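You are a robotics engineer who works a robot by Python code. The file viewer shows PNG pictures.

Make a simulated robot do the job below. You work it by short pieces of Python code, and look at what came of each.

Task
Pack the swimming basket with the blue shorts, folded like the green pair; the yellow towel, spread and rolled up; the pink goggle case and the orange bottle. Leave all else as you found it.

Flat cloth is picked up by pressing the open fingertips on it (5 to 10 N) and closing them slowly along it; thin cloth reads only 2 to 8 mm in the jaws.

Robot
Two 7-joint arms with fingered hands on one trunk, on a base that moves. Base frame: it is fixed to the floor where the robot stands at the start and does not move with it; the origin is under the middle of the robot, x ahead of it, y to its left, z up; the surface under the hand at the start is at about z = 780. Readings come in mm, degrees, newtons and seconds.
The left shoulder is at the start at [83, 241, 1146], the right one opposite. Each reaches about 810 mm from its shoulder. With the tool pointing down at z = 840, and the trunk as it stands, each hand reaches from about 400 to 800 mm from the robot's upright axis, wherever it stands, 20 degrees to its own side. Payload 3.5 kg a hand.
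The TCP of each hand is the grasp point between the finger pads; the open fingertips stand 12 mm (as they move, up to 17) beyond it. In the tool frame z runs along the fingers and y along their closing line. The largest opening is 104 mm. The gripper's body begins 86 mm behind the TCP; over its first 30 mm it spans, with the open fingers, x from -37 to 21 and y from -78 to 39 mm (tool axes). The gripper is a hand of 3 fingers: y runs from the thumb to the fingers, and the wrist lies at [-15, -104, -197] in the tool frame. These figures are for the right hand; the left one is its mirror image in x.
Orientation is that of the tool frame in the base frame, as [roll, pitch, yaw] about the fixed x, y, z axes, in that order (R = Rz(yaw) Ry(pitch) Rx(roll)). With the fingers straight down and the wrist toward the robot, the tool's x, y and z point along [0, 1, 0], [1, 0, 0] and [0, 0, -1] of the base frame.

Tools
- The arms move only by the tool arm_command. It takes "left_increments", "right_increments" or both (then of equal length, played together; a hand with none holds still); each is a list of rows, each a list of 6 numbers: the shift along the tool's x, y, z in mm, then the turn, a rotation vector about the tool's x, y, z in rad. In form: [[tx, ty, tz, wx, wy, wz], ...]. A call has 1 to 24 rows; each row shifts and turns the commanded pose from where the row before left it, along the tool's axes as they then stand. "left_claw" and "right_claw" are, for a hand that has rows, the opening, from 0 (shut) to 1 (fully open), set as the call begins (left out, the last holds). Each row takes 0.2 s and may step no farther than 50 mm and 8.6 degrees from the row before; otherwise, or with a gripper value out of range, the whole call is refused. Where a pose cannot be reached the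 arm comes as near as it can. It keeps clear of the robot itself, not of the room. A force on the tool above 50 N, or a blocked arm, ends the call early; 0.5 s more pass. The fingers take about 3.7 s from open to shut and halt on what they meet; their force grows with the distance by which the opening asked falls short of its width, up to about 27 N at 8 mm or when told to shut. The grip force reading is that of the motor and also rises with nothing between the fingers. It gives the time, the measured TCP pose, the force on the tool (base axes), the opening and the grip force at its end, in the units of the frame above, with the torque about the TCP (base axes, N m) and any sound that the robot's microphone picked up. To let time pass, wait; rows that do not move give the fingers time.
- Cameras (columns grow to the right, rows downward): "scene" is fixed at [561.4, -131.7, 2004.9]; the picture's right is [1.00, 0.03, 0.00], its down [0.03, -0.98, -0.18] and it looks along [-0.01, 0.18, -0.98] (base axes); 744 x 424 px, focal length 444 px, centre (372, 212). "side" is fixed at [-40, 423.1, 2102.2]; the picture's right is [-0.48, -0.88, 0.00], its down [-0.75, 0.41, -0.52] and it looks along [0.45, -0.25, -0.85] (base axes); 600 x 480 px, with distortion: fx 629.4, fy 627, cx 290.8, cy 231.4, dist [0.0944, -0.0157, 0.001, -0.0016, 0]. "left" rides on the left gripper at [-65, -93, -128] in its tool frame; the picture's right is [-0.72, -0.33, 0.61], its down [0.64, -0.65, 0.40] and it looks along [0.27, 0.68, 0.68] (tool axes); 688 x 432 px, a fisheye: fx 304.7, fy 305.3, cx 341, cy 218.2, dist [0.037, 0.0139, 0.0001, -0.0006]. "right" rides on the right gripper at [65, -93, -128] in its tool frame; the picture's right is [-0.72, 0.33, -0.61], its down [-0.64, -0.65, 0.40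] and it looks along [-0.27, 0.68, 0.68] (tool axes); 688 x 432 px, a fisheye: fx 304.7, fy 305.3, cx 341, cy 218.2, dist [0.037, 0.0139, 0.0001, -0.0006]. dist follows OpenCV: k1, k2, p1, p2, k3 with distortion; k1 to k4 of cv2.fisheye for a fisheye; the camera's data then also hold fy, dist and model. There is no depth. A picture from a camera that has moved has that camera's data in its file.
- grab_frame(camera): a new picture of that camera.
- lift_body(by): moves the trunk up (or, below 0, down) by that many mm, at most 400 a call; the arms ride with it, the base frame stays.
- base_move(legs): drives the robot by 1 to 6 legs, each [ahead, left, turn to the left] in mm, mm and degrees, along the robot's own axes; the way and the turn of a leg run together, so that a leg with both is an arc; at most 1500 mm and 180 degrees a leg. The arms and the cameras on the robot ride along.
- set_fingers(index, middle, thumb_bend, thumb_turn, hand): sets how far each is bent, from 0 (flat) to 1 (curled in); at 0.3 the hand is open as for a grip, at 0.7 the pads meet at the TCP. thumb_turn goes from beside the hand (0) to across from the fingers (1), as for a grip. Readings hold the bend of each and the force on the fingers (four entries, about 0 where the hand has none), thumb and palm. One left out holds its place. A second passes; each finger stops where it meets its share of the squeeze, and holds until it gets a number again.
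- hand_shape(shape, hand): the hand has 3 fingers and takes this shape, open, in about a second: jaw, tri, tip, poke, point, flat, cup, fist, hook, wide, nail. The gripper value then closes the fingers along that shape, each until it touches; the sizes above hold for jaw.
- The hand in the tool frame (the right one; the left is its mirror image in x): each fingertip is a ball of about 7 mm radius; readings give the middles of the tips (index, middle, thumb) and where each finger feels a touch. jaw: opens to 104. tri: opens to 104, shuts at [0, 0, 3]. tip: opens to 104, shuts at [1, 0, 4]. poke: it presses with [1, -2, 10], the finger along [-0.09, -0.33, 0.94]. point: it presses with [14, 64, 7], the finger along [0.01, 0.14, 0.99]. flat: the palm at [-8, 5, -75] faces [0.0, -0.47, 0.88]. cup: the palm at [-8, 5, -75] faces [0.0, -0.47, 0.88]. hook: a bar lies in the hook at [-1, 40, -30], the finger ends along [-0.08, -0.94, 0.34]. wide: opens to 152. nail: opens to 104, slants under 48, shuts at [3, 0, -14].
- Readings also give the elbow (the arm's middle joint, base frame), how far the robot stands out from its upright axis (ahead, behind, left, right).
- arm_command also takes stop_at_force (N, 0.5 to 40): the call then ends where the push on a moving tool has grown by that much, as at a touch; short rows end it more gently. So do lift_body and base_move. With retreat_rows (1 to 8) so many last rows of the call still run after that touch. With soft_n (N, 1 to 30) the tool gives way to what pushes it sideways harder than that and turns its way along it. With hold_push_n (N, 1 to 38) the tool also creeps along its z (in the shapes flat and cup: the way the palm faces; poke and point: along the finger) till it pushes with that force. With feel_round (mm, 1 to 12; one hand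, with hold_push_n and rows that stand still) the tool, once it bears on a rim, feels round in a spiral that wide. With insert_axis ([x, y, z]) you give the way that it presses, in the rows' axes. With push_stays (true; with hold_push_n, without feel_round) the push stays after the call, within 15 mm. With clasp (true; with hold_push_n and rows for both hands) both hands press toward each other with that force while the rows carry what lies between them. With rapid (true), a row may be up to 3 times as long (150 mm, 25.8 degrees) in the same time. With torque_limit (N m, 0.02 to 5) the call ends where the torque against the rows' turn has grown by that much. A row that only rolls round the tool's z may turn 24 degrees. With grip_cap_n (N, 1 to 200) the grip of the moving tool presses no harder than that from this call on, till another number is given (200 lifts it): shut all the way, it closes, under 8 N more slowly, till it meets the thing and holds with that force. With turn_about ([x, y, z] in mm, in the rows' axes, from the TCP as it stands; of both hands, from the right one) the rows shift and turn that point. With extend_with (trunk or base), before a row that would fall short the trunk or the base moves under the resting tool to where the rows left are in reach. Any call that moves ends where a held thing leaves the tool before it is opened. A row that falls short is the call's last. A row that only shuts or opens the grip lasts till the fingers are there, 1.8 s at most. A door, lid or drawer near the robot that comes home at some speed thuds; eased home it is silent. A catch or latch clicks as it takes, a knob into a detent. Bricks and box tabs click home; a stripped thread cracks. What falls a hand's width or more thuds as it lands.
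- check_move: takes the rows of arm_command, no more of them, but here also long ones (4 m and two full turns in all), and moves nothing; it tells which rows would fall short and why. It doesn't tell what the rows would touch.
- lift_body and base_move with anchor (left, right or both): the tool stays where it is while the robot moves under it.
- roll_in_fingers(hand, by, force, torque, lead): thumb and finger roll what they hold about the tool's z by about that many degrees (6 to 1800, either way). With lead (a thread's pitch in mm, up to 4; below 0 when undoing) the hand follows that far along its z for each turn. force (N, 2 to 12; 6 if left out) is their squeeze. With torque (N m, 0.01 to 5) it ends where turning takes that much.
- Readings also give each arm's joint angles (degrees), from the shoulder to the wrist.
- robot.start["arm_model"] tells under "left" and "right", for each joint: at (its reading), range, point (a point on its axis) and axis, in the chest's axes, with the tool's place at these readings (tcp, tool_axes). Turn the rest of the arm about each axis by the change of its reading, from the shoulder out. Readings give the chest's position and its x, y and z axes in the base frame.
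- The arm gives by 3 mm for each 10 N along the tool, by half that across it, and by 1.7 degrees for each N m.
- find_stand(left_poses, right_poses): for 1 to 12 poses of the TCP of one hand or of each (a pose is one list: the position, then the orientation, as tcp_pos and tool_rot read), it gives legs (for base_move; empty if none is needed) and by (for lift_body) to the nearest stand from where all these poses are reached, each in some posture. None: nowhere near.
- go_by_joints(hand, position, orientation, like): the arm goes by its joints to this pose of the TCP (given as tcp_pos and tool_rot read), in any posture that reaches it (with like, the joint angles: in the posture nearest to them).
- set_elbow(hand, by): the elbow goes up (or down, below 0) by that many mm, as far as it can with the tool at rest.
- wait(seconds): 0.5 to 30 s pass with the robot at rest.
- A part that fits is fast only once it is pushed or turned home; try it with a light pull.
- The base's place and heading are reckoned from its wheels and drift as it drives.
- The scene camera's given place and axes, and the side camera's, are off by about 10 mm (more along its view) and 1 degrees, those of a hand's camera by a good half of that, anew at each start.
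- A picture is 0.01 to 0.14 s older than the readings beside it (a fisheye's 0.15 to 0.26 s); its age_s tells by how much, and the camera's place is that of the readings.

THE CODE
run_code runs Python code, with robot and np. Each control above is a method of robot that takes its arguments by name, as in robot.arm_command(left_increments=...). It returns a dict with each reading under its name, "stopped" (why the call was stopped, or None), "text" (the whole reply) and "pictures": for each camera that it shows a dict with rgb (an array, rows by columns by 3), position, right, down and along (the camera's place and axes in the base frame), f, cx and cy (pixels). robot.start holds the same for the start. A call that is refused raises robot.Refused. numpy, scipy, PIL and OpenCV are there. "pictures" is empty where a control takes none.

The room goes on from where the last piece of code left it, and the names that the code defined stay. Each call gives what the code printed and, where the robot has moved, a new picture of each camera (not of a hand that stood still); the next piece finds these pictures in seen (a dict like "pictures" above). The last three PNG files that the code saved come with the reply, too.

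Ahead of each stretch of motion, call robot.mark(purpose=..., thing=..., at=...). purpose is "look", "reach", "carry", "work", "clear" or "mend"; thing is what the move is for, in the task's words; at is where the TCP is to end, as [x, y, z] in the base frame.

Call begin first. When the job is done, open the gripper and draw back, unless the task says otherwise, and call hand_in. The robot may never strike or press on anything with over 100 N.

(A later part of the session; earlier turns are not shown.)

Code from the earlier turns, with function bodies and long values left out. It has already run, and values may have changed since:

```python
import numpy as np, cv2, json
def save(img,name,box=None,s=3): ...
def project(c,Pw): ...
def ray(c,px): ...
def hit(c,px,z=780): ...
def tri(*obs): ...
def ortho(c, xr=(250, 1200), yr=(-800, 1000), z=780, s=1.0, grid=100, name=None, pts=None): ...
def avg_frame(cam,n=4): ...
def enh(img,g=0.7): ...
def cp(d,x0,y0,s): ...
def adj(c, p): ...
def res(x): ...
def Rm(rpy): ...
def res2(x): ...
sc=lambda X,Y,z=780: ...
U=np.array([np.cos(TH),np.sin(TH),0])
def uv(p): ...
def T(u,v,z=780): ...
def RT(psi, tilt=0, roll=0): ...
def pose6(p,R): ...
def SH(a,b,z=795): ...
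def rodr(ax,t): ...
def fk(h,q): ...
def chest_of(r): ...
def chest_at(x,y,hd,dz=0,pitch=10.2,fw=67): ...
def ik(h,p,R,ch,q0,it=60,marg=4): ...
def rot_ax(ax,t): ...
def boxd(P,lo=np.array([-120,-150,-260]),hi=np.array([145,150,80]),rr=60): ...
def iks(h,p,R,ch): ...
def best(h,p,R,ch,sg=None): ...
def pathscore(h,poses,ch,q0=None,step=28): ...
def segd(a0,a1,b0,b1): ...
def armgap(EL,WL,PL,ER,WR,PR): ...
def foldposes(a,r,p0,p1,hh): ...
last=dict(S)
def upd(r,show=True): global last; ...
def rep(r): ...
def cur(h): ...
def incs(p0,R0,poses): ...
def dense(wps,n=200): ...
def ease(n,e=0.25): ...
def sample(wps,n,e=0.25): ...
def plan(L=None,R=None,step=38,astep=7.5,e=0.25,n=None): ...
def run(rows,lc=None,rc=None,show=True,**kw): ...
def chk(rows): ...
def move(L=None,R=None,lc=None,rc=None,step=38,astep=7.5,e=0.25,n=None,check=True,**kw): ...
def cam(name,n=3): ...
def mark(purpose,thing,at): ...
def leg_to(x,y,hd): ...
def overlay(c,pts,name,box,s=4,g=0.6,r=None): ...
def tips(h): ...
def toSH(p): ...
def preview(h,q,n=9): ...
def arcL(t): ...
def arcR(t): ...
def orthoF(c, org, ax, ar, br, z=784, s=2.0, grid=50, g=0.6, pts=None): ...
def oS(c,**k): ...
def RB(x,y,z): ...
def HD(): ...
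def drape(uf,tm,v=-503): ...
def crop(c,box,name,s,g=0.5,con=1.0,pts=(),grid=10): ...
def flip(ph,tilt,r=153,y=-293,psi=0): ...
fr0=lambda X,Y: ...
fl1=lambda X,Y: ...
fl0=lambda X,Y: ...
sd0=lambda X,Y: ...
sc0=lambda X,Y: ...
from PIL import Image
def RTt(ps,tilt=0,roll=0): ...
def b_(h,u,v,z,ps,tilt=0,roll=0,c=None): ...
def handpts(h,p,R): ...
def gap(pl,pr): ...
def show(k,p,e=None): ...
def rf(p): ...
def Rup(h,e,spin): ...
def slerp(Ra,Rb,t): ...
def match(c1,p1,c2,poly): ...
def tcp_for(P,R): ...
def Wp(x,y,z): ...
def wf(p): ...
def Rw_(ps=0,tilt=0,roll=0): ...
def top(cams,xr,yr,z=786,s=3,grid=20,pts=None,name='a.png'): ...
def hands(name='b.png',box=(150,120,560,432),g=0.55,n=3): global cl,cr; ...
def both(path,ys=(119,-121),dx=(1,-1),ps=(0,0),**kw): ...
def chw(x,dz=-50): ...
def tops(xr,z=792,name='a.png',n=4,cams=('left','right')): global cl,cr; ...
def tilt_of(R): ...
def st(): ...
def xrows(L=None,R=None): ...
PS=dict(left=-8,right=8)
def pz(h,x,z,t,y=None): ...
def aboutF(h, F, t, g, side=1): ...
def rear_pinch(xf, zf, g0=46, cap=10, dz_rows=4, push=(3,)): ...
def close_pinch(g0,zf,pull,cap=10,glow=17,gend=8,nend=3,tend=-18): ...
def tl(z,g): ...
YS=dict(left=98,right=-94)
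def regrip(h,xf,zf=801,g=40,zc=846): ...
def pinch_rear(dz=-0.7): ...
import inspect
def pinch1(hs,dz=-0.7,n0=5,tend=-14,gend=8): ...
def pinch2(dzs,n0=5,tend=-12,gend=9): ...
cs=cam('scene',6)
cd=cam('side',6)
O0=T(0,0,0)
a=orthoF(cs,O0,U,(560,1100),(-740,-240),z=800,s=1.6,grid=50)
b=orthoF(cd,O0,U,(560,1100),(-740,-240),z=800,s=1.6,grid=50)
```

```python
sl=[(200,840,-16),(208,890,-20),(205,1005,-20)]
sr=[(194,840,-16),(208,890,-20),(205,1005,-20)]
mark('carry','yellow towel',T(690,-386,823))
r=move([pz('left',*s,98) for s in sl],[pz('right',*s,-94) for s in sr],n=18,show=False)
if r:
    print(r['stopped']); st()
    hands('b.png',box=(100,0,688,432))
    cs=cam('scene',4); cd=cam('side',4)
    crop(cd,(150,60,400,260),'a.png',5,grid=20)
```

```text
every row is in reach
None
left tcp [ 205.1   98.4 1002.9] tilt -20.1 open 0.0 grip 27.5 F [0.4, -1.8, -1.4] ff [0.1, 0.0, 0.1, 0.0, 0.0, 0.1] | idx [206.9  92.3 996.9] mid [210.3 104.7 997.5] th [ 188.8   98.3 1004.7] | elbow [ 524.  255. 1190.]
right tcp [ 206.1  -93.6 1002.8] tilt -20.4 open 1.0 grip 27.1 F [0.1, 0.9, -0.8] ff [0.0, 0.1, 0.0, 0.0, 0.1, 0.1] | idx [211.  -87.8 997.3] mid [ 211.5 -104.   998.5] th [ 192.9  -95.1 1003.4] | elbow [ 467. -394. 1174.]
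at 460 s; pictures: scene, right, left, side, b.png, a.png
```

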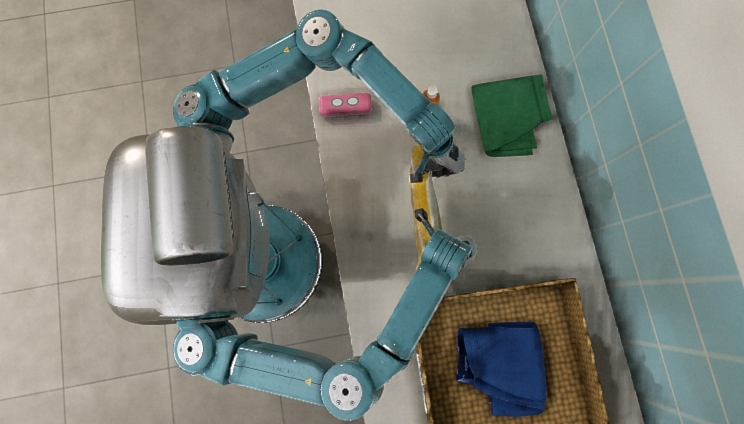

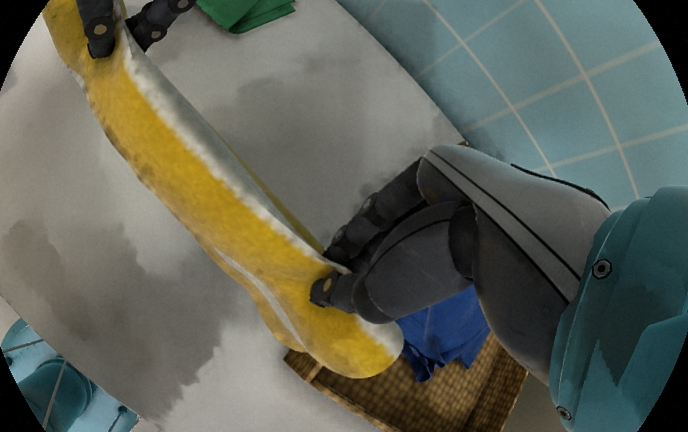

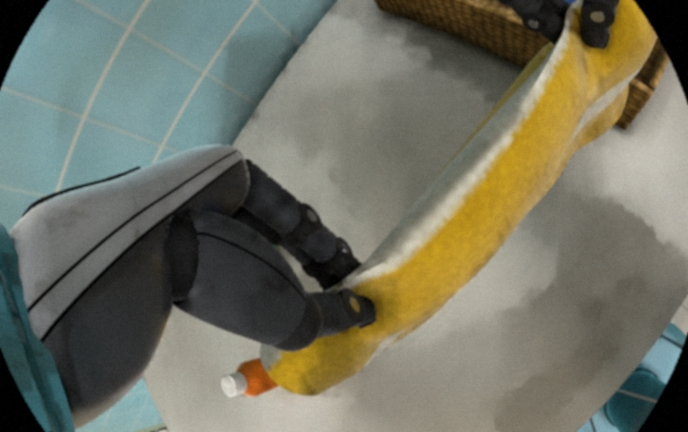

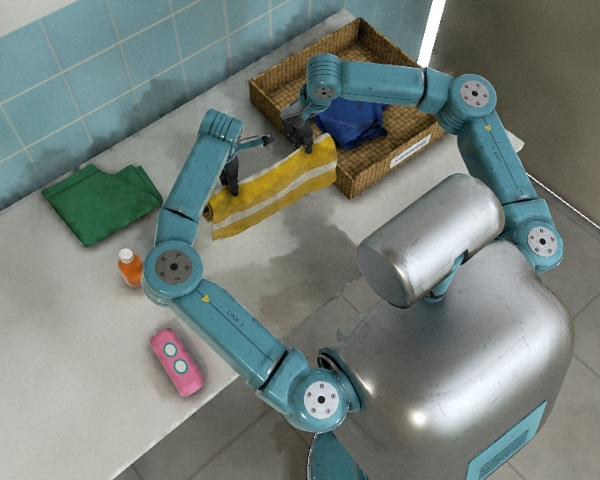

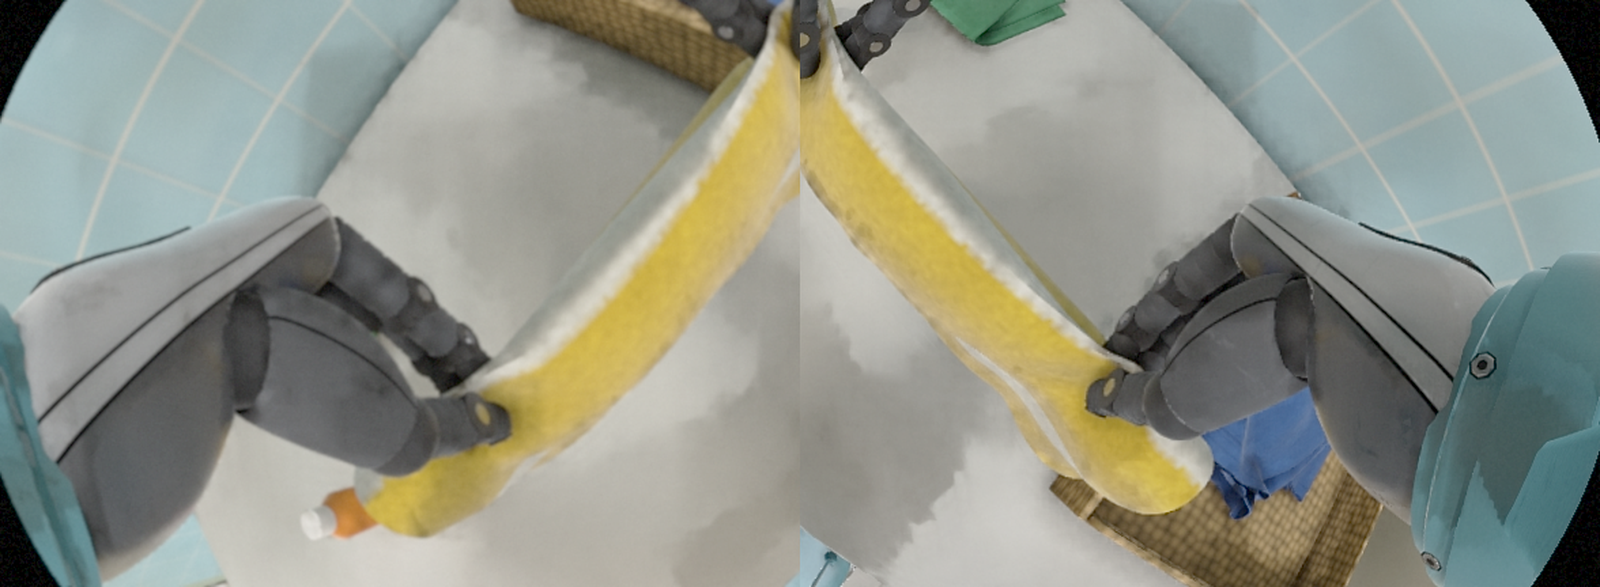

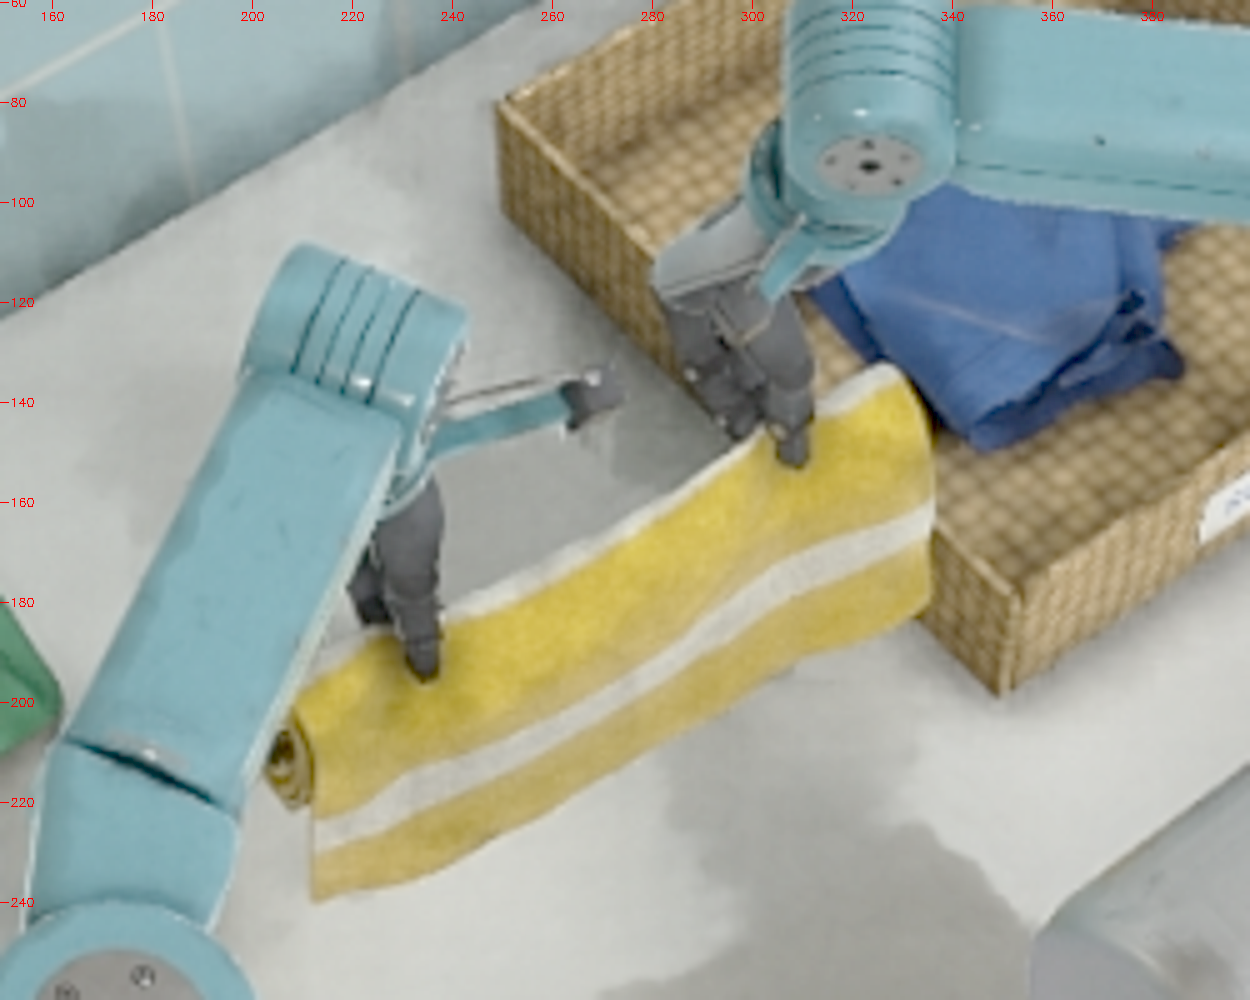

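```python
for px in [(212.5,240),(335,182),(270,213),(209,221),(209,199),(326,133)]:
    print(px,[tuple(np.round(wf(hit(cd,px,z)))) for z in (860,880,900,920,950,1000)])
cr=cam('right',4); cl=cam('left',4)
print('right corner', [tuple(np.round(wf(hit(cr,(292,351),z)))) for z in (860,880,900,920)])
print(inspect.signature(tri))
x0,y0,h0=last['robot x, y, heading']
for h in YS: print(h, Rm([0,0,-h0])[:2,:2]@(cur(h)[0][:2]-np.array([x0,y0])))
```

```text
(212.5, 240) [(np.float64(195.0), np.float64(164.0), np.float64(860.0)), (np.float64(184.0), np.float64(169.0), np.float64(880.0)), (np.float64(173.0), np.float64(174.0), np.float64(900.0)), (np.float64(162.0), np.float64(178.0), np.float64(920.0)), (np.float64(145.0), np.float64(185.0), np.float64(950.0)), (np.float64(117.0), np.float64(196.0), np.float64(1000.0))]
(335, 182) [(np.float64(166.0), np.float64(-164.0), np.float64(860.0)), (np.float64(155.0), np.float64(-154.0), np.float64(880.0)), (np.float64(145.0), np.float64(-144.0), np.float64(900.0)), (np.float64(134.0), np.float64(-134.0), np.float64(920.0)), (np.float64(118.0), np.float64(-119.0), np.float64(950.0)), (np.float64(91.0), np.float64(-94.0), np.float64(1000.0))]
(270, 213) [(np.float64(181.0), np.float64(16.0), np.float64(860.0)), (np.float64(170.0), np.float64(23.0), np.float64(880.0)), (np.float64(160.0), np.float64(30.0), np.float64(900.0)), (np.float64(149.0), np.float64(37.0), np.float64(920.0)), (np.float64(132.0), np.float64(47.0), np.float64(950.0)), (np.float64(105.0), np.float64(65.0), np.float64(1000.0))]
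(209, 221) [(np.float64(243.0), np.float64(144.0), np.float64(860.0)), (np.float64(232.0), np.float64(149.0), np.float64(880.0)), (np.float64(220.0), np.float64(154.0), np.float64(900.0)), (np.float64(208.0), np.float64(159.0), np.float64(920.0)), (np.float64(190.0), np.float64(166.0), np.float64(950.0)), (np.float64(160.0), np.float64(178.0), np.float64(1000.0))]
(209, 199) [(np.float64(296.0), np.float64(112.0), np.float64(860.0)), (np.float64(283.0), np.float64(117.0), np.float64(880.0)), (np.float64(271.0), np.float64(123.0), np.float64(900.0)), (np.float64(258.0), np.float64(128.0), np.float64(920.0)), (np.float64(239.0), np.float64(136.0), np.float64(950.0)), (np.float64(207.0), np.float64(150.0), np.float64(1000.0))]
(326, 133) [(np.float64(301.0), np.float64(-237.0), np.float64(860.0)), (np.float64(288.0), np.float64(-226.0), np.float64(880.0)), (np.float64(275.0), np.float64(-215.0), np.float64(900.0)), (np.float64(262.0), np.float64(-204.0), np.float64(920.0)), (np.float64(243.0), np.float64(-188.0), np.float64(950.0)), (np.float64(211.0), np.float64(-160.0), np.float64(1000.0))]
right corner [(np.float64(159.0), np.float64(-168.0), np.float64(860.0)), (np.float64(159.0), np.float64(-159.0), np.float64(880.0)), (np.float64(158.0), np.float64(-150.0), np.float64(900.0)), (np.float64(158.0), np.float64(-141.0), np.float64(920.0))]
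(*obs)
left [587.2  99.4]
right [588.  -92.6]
at 460 s; pictures: none, as the robot has not moved
```

```python
mark('carry','yellow towel',T(692,-387,825))
r=move([pz('left',205,1048,-20,98.2)],[pz('right',205,1048,-20,-93.6)],n=5,show=False)
if r and not r['stopped']:
    HB=10.45
    b=T(724,-483,0)[:2]-Rm([0,0,HB])[:2,:2]@np.array([587.4,3.4])
    leg=leg_to(b[0],b[1],HB); print(leg,uv(np.r_[b,0]))
    r=upd(robot.base_move(legs=[leg]),False); print(r['stopped'],last['robot x, y, heading'])
    for h in YS: print(h,uv(cur(h)[0]),last[h+'_opening'],last[h+'_ft_force'])
    hands('b.png',box=(100,0,688,432))
    cs=cam('scene',4); cd=cam('side',4)
    crop(cd,(250,0,500,200),'a.png',5,grid=20)
```

```text
every row is in reach
[47.74520591278469, -429.66725864385904, 3.749999999999999] [ 136.8 -467.9    0. ]
None [233.5, -429.3, 10.5]
left [ 725.9 -394.6 1047.8] 0.0 [-0.4, -0.5, -1.0]
right [ 719.2 -586.  1048.1] 1.0 [-0.2, 1.2, 0.1]
at 465 s; pictures: scene, right, left, side, b.png, a.png
```

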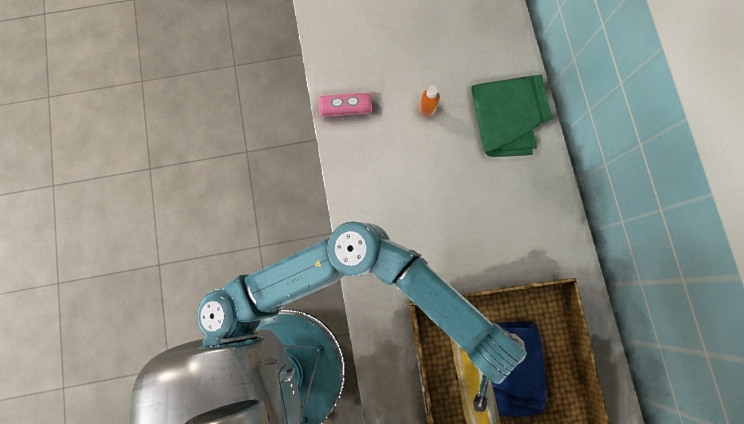

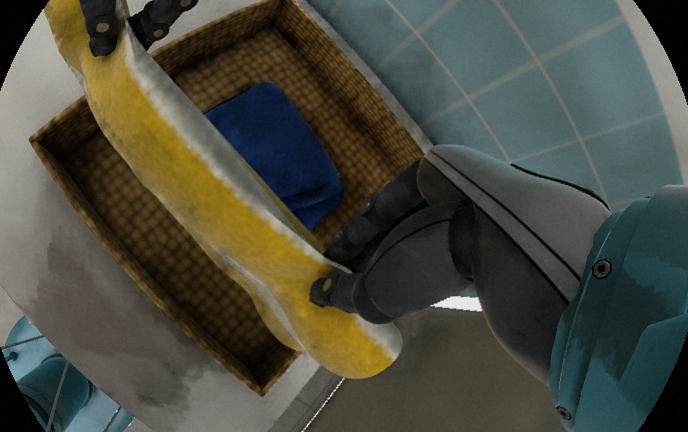

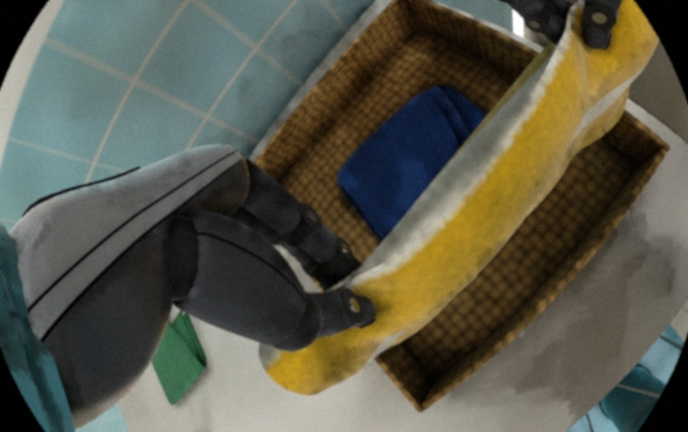

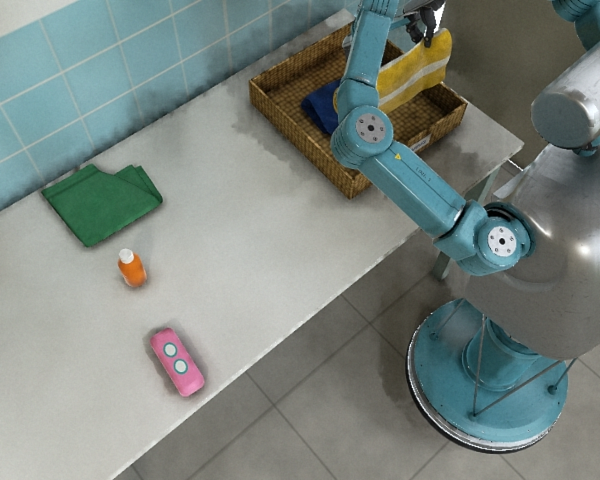

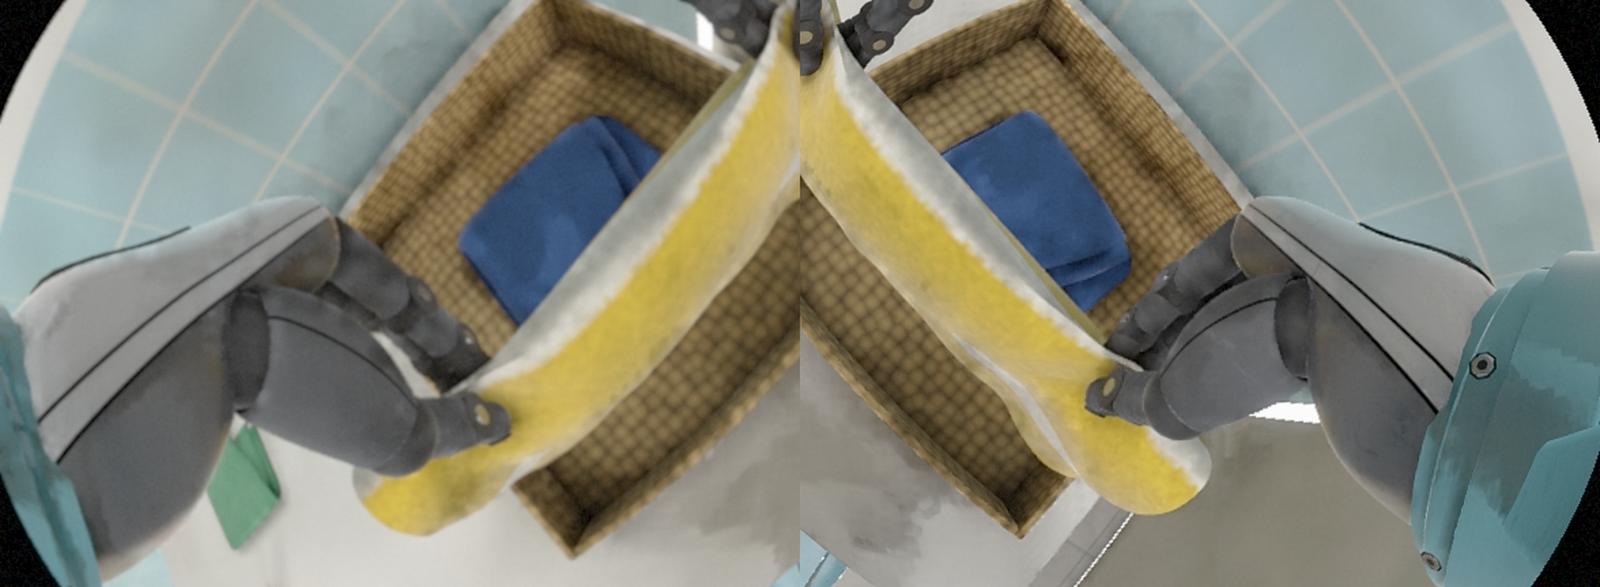

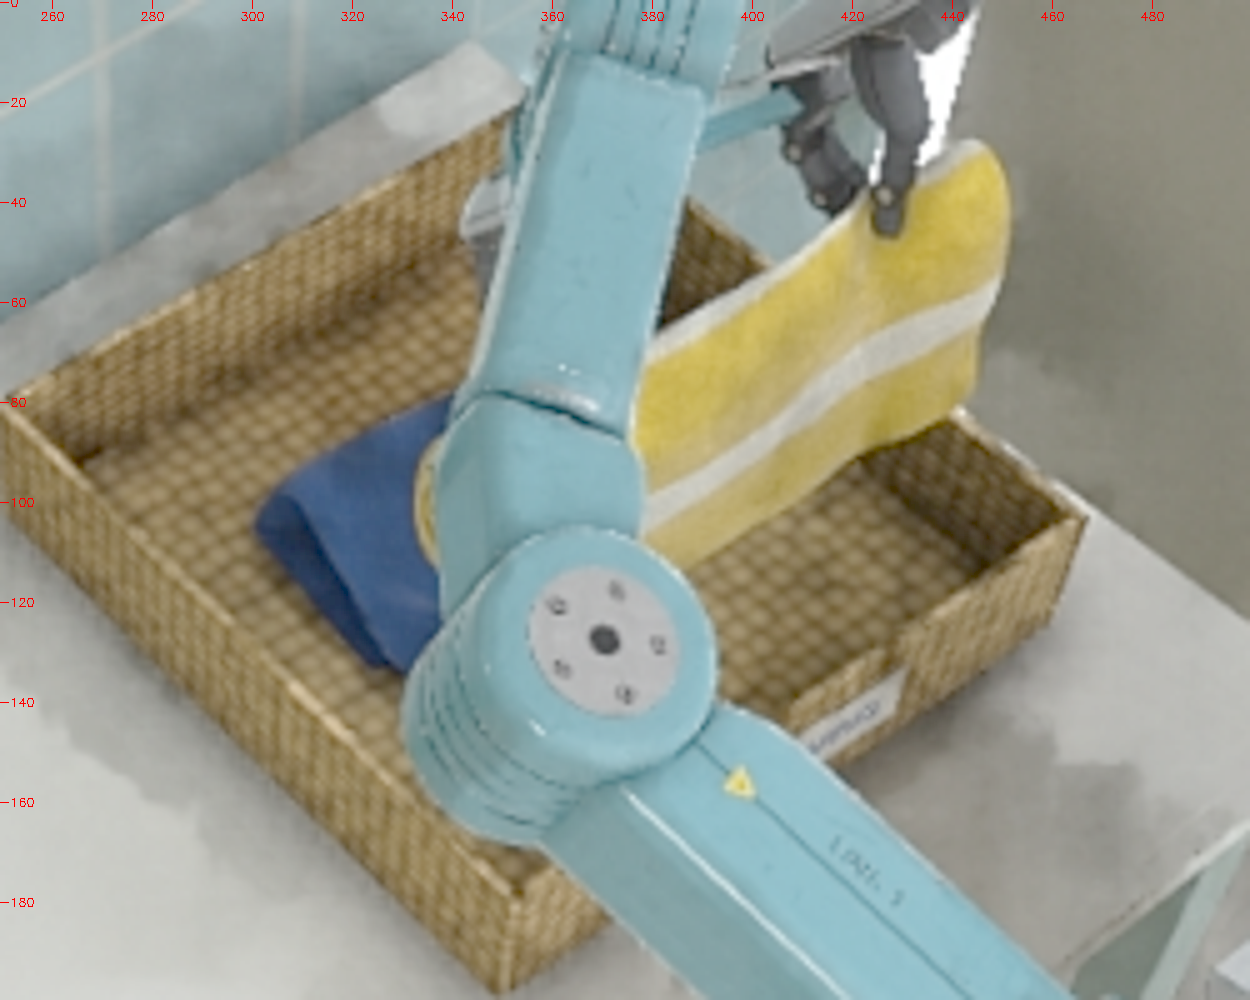

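```python
cl=cam('left',5); cr=cam('right',5)
def zoomset(items,name,s=8,hw=22,g=0.5):
    ims=[]
    for c,(x,y) in items:
        H,Wd=c['rgb'].shape[:2]
        x0=int(np.clip(x-hw,0,Wd-2*hw)); y0=int(np.clip(y-hw,0,H-2*hw))
        crop(c,(x0,y0,x0+2*hw,y0+2*hw),'_t.png',s,g=g,grid=10); ims.append(np.array(Image.open('_t.png').convert('RGB')))
    Image.fromarray(np.hstack(ims)).save(name)
zoomset([(cr,(32,141)),(cl,(421,405)),(cr,(262,390)),(cl,(665,146))],'a.png',s=9)
import os; os.remove('_t.png')
A=tri((cr,(30,141)),(cl,(421,410))); B=tri((cr,(262,395)),(cl,(669,146))); print(A,B)
```

```text
(array([ 663.1, -143.7,  842.9]), [0.7, 0.7]) (array([ 736.8, -543.9,  859.3]), [1.2, 1.2])
at 465 s; pictures: a.png
```

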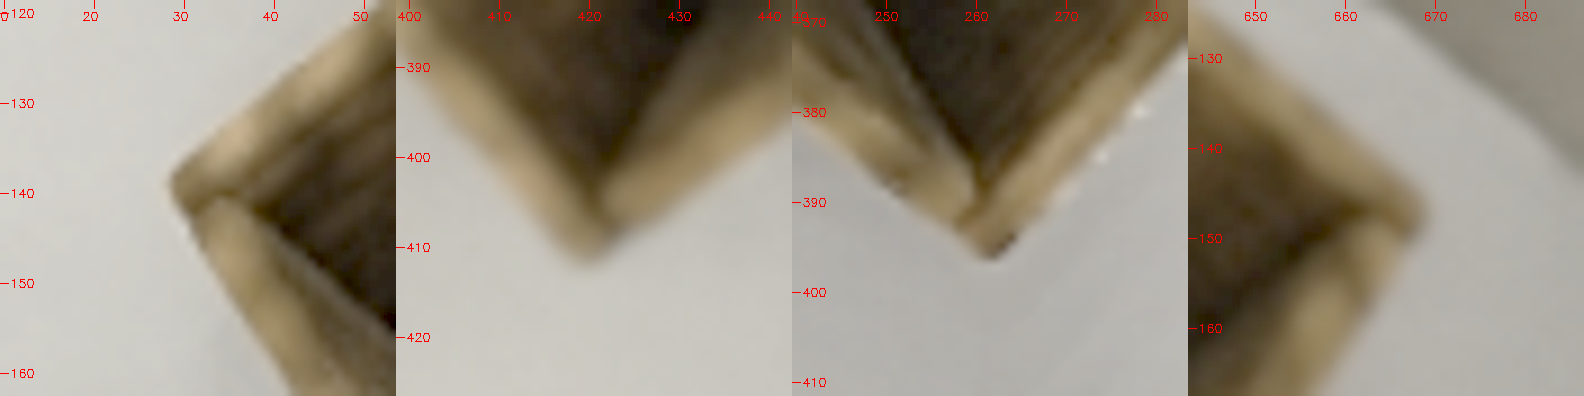

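```python
for nm,a,b in [('NL out',(28,138.5),(420,412)),('NL in',(36,140.5),(421.5,402)),('NR out',(261.5,396.5),(669,147.5)),('NR in',(260.5,388.5),(661,147))]:
    p,e=tri((cr,a),(cl,b)); print(nm,uv(p),e,'| z868: R',uv(hit(cr,a,868)),'L',uv(hit(cl,b,868)), '| z858: R',uv(hit(cr,a,858)),'L',uv(hit(cl,b,858)))
a=orthoF(cl,O0,U,(580,1060),(-720,-240),z=795,s=1.6,grid=50)
b=orthoF(cr,O0,U,(580,1060),(-720,-240),z=795,s=1.6,grid=50)
Image.fromarray(np.hstack([a,b])).save('a.png')
```

```text
NL out [ 618.6 -284.3  854.5] [0.9, 0.9] | z868: R [ 621.5 -293.8  868. ] L [ 620.  -290.7  868. ] | z858: R [ 620. -287.  858.] L [ 618.3 -285.7  858. ]
NL in [ 625.7 -293.2  853. ] [0.0, 0.0] | z868: R [ 627.6 -303.   868. ] L [ 628.  -300.3  868. ] | z858: R [ 626.3 -296.5  858. ] L [ 626.5 -295.6  858. ]
NR out [ 601.1 -693.5  849. ] [0.9, 0.9] | z868: R [ 605.6 -684.6  868. ] L [ 604.5 -680.1  868. ] | z858: R [ 603.8 -689.4  858. ] L [ 602.3 -687.1  858. ]
NR in [ 610.1 -683.3  854.3] [0.4, 0.4] | z868: R [ 612.8 -677.2  868. ] L [ 612.5 -673.9  868. ] | z858: R [ 611.1 -681.7  858. ] L [ 610.4 -680.8  858. ]
at 465 s; pictures: a.png
```

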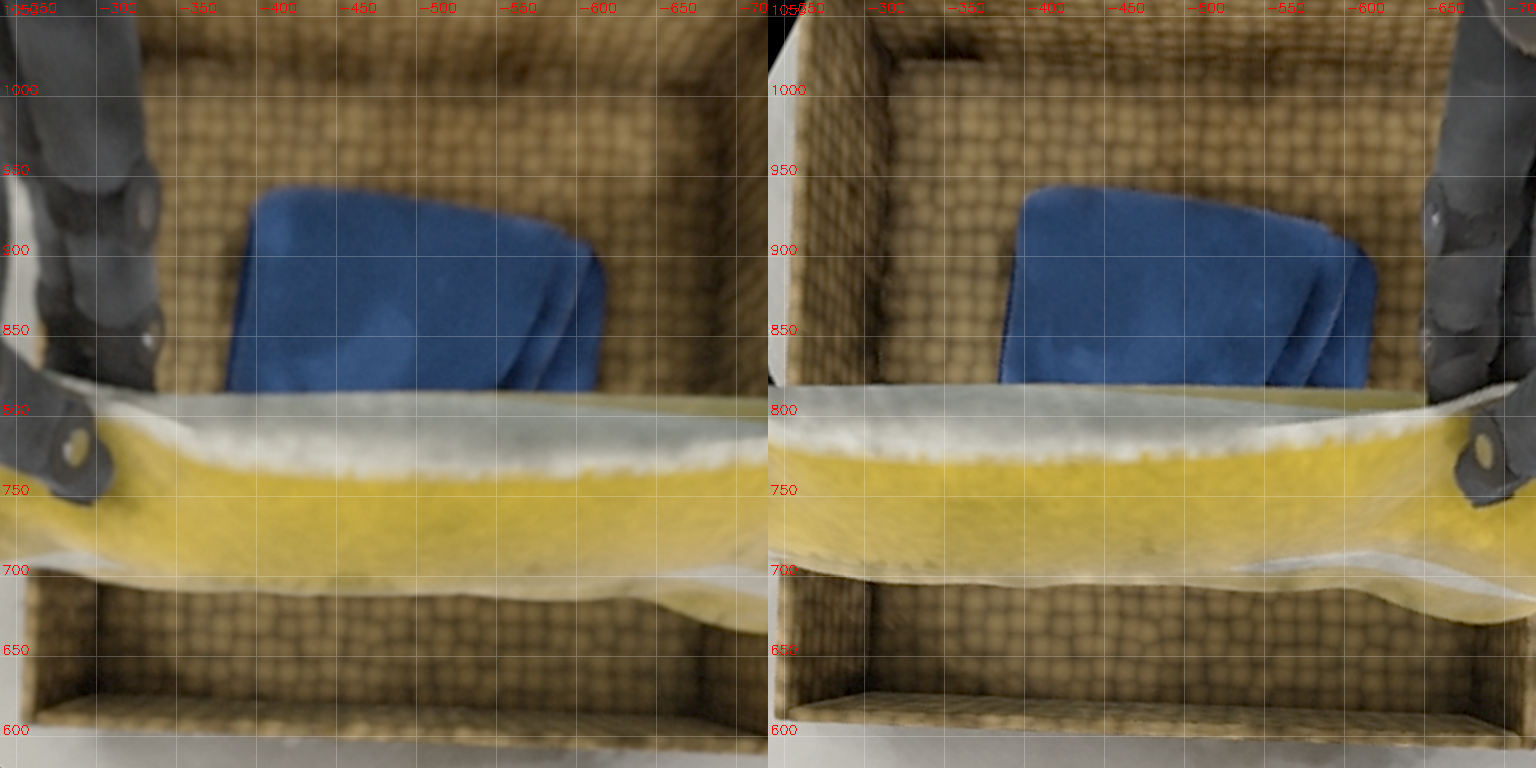

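```python
OB=T(618.5,-488,0); HB=10.1
BX=Rm([0,0,HB])@np.array([1.,0,0]); BY=Rm([0,0,HB])@np.array([0,1.,0])
def Bp(x,y,z): return OB+x*BX+y*BY+np.array([0,0,z])
def bf(p): d=np.array(p)-OB; return np.round([d@BX,d@BY,d[2]],1)
YB={h:bf(cur(h)[0])[1] for h in YS}; print({h:bf(cur(h)[0]) for h in YS})
def pb(h,x,z,t,y=None): return (Bp(x,YB[h] if y is None else y,z),RT(HB+PS[h],t))
def stb():
    for h in('left','right'):
        p,R=cur(h); t=tips(h)
        print(h,'tcp',bf(p),'tilt %.1f'%tilt_of(R),'open',last[h+'_opening'],'F',last[h+'_ft_force'],'| idx',bf(t[0]),'mid',bf(t[1]),'th',bf(t[2]),'| elbow',bf(last[h+'_elbow']))
YB={'left':96.5,'right':-95.0}
seq=[(98,960,-12),(96,922,-10),(74,908,-12),(58,888,-16)]
mark('carry','yellow towel',Bp(72,96,826))
r=move([pb('left',*s) for s in seq],[pb('right',*s) for s in seq],n=20,show=False)
if r:
    print(r['stopped']); stb()
    hands('b.png',box=(100,0,688,432))
    cs=cam('scene',4); cd=cam('side',4)
    crop(cd,(280,40,500,220),'a.png',6,grid=20)
```

```text
{'left': array([ 103.8,   97.4, 1047.8]), 'right': array([ 104.3,  -94.2, 1048.1])}
every row is in reach
None
left tcp [ 58.2  95.9 888.3] tilt -15.8 open 0.0 F [-0.4, -1.1, -0.7] | idx [ 60.4  89.8 882.4] mid [ 64.  102.7 881.6] th [ 42.4  97.1 888.6] | elbow [-110.7  364.7 1144. ]
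right tcp [ 58.3 -95.7 888.5] tilt -15.9 open 1.0 F [-0.3, 1.2, -0.1] | idx [ 63.6 -89.9 883.5] mid [  63.2 -103.5  882.7] th [ 44.3 -95.9 887.6] | elbow [-105.4 -369.6 1129. ]
at 470 s; pictures: scene, right, left, side, b.png, a.png
```

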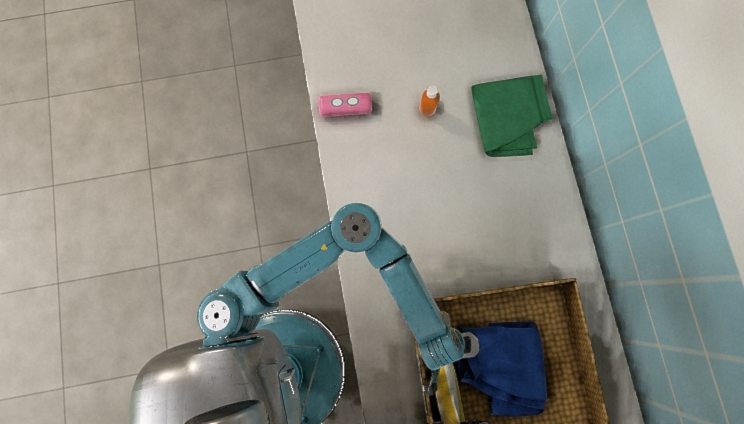

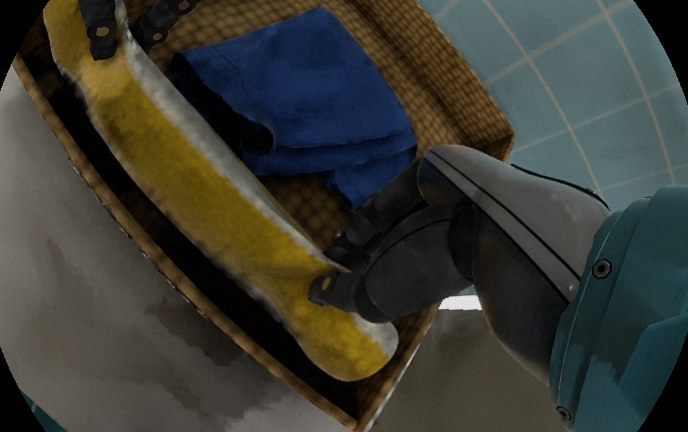

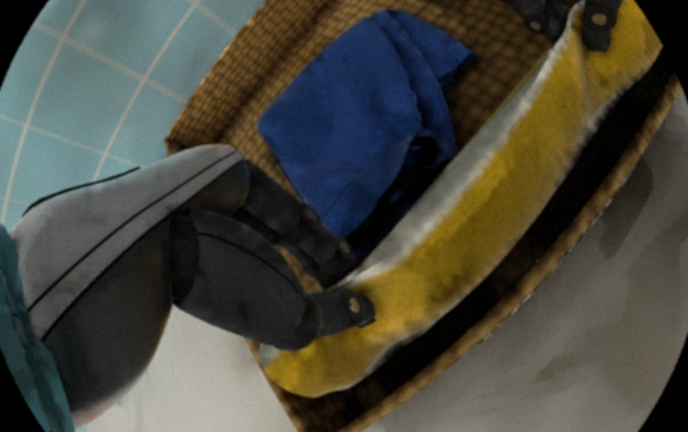

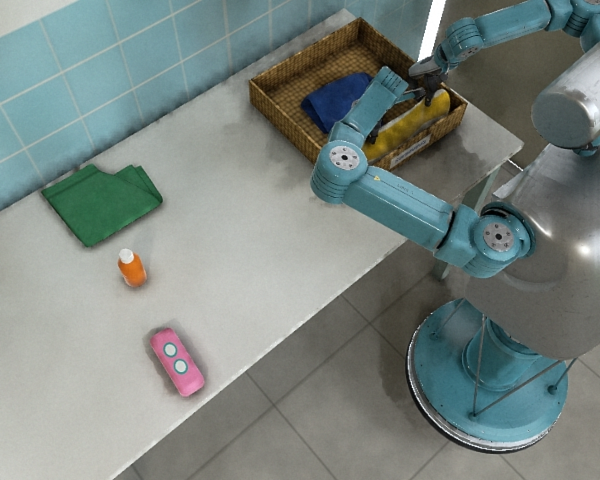

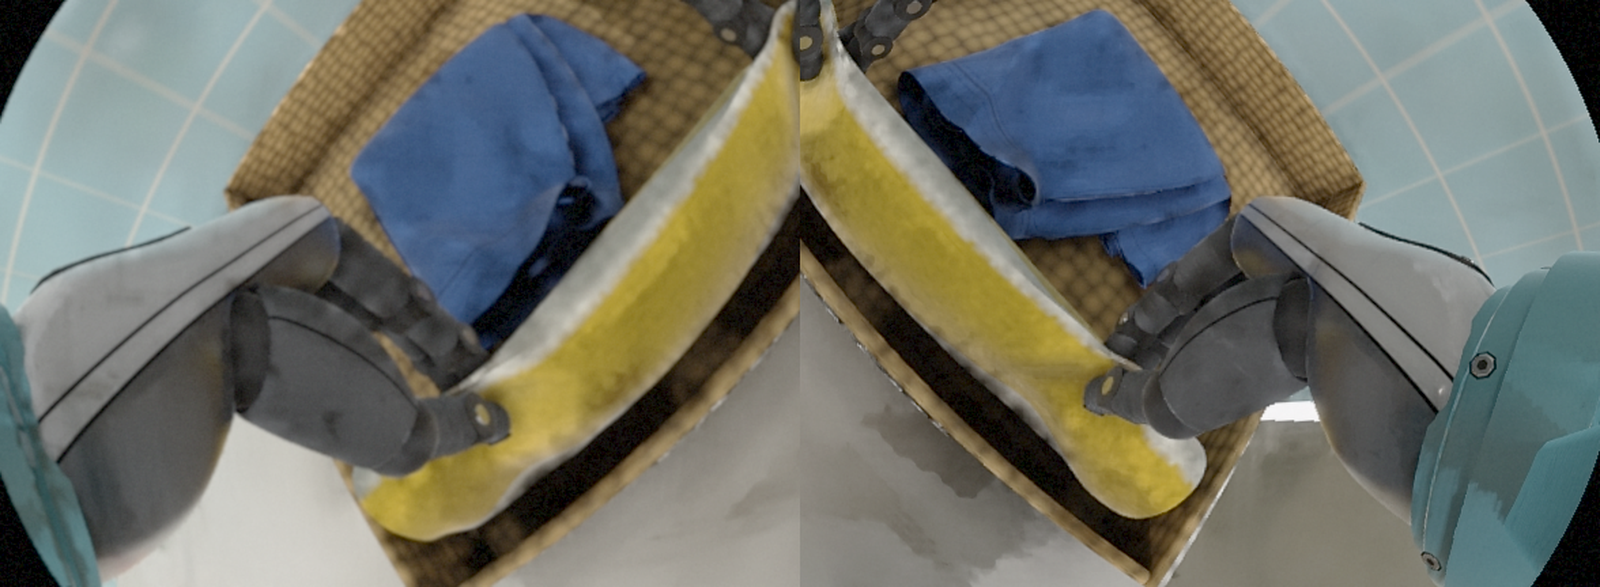

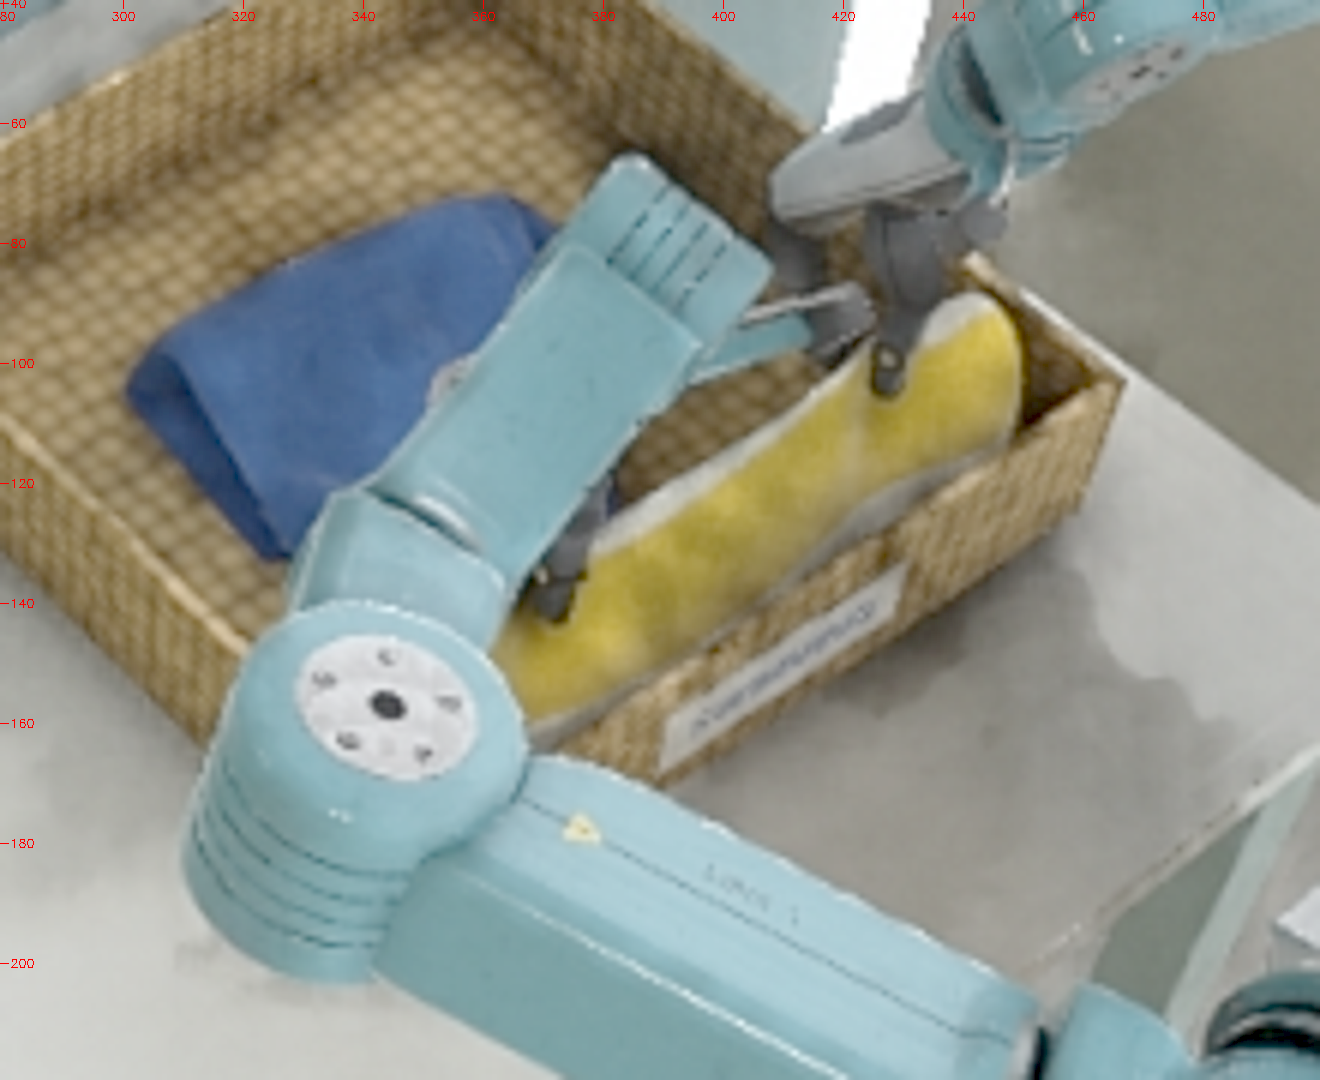

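```python
seq=[(54,868,-26),(60,848,-34),(72,831,-38)]
mark('carry','yellow towel',Bp(72,96,831))
r=move([pb('left',*s,96) for s in seq],[pb('right',*s,-95.3) for s in seq],n=12,show=False)
if r:
    print(r['stopped']); stb()
    hands('b.png',box=(100,0,688,432),g=0.45)
    cs=cam('scene',4); cd=cam('side',4)
    crop(cd,(280,40,500,220),'a.png',6,grid=20)
    Image.fromarray(np.hstack([orthoF(c,OB,BX,(-30,170),yr,z=815,s=3.5,grid=20,g=0.45,pts=tips('left')+tips('right')) for c,yr in((cl,(-20,210)),(cr,(-210,20)))])).save('c.png')
```

```text
every row is in reach
None
left tcp [ 71.7  95.4 830.9] tilt -38.3 open 0.0 F [-0.6, -1.3, 0.4] | idx [ 71.7  89.1 825.3] mid [ 74.7 102.2 823.5] th [ 56.5  96.8 838.1] | elbow [ -85.   298.2 1094. ]
right tcp [ 71.4 -95.1 831.2] tilt -38.1 open 1.0 F [0.5, -0.2, 1.9] | idx [ 73.7 -89.8 826.6] mid [  73.8 -102.3  826.9] th [ 57.8 -95.6 836.7] | elbow [ -82.1 -301.6 1086. ]
at 473 s; pictures: scene, right, left, side, b.png, a.png, c.png
```

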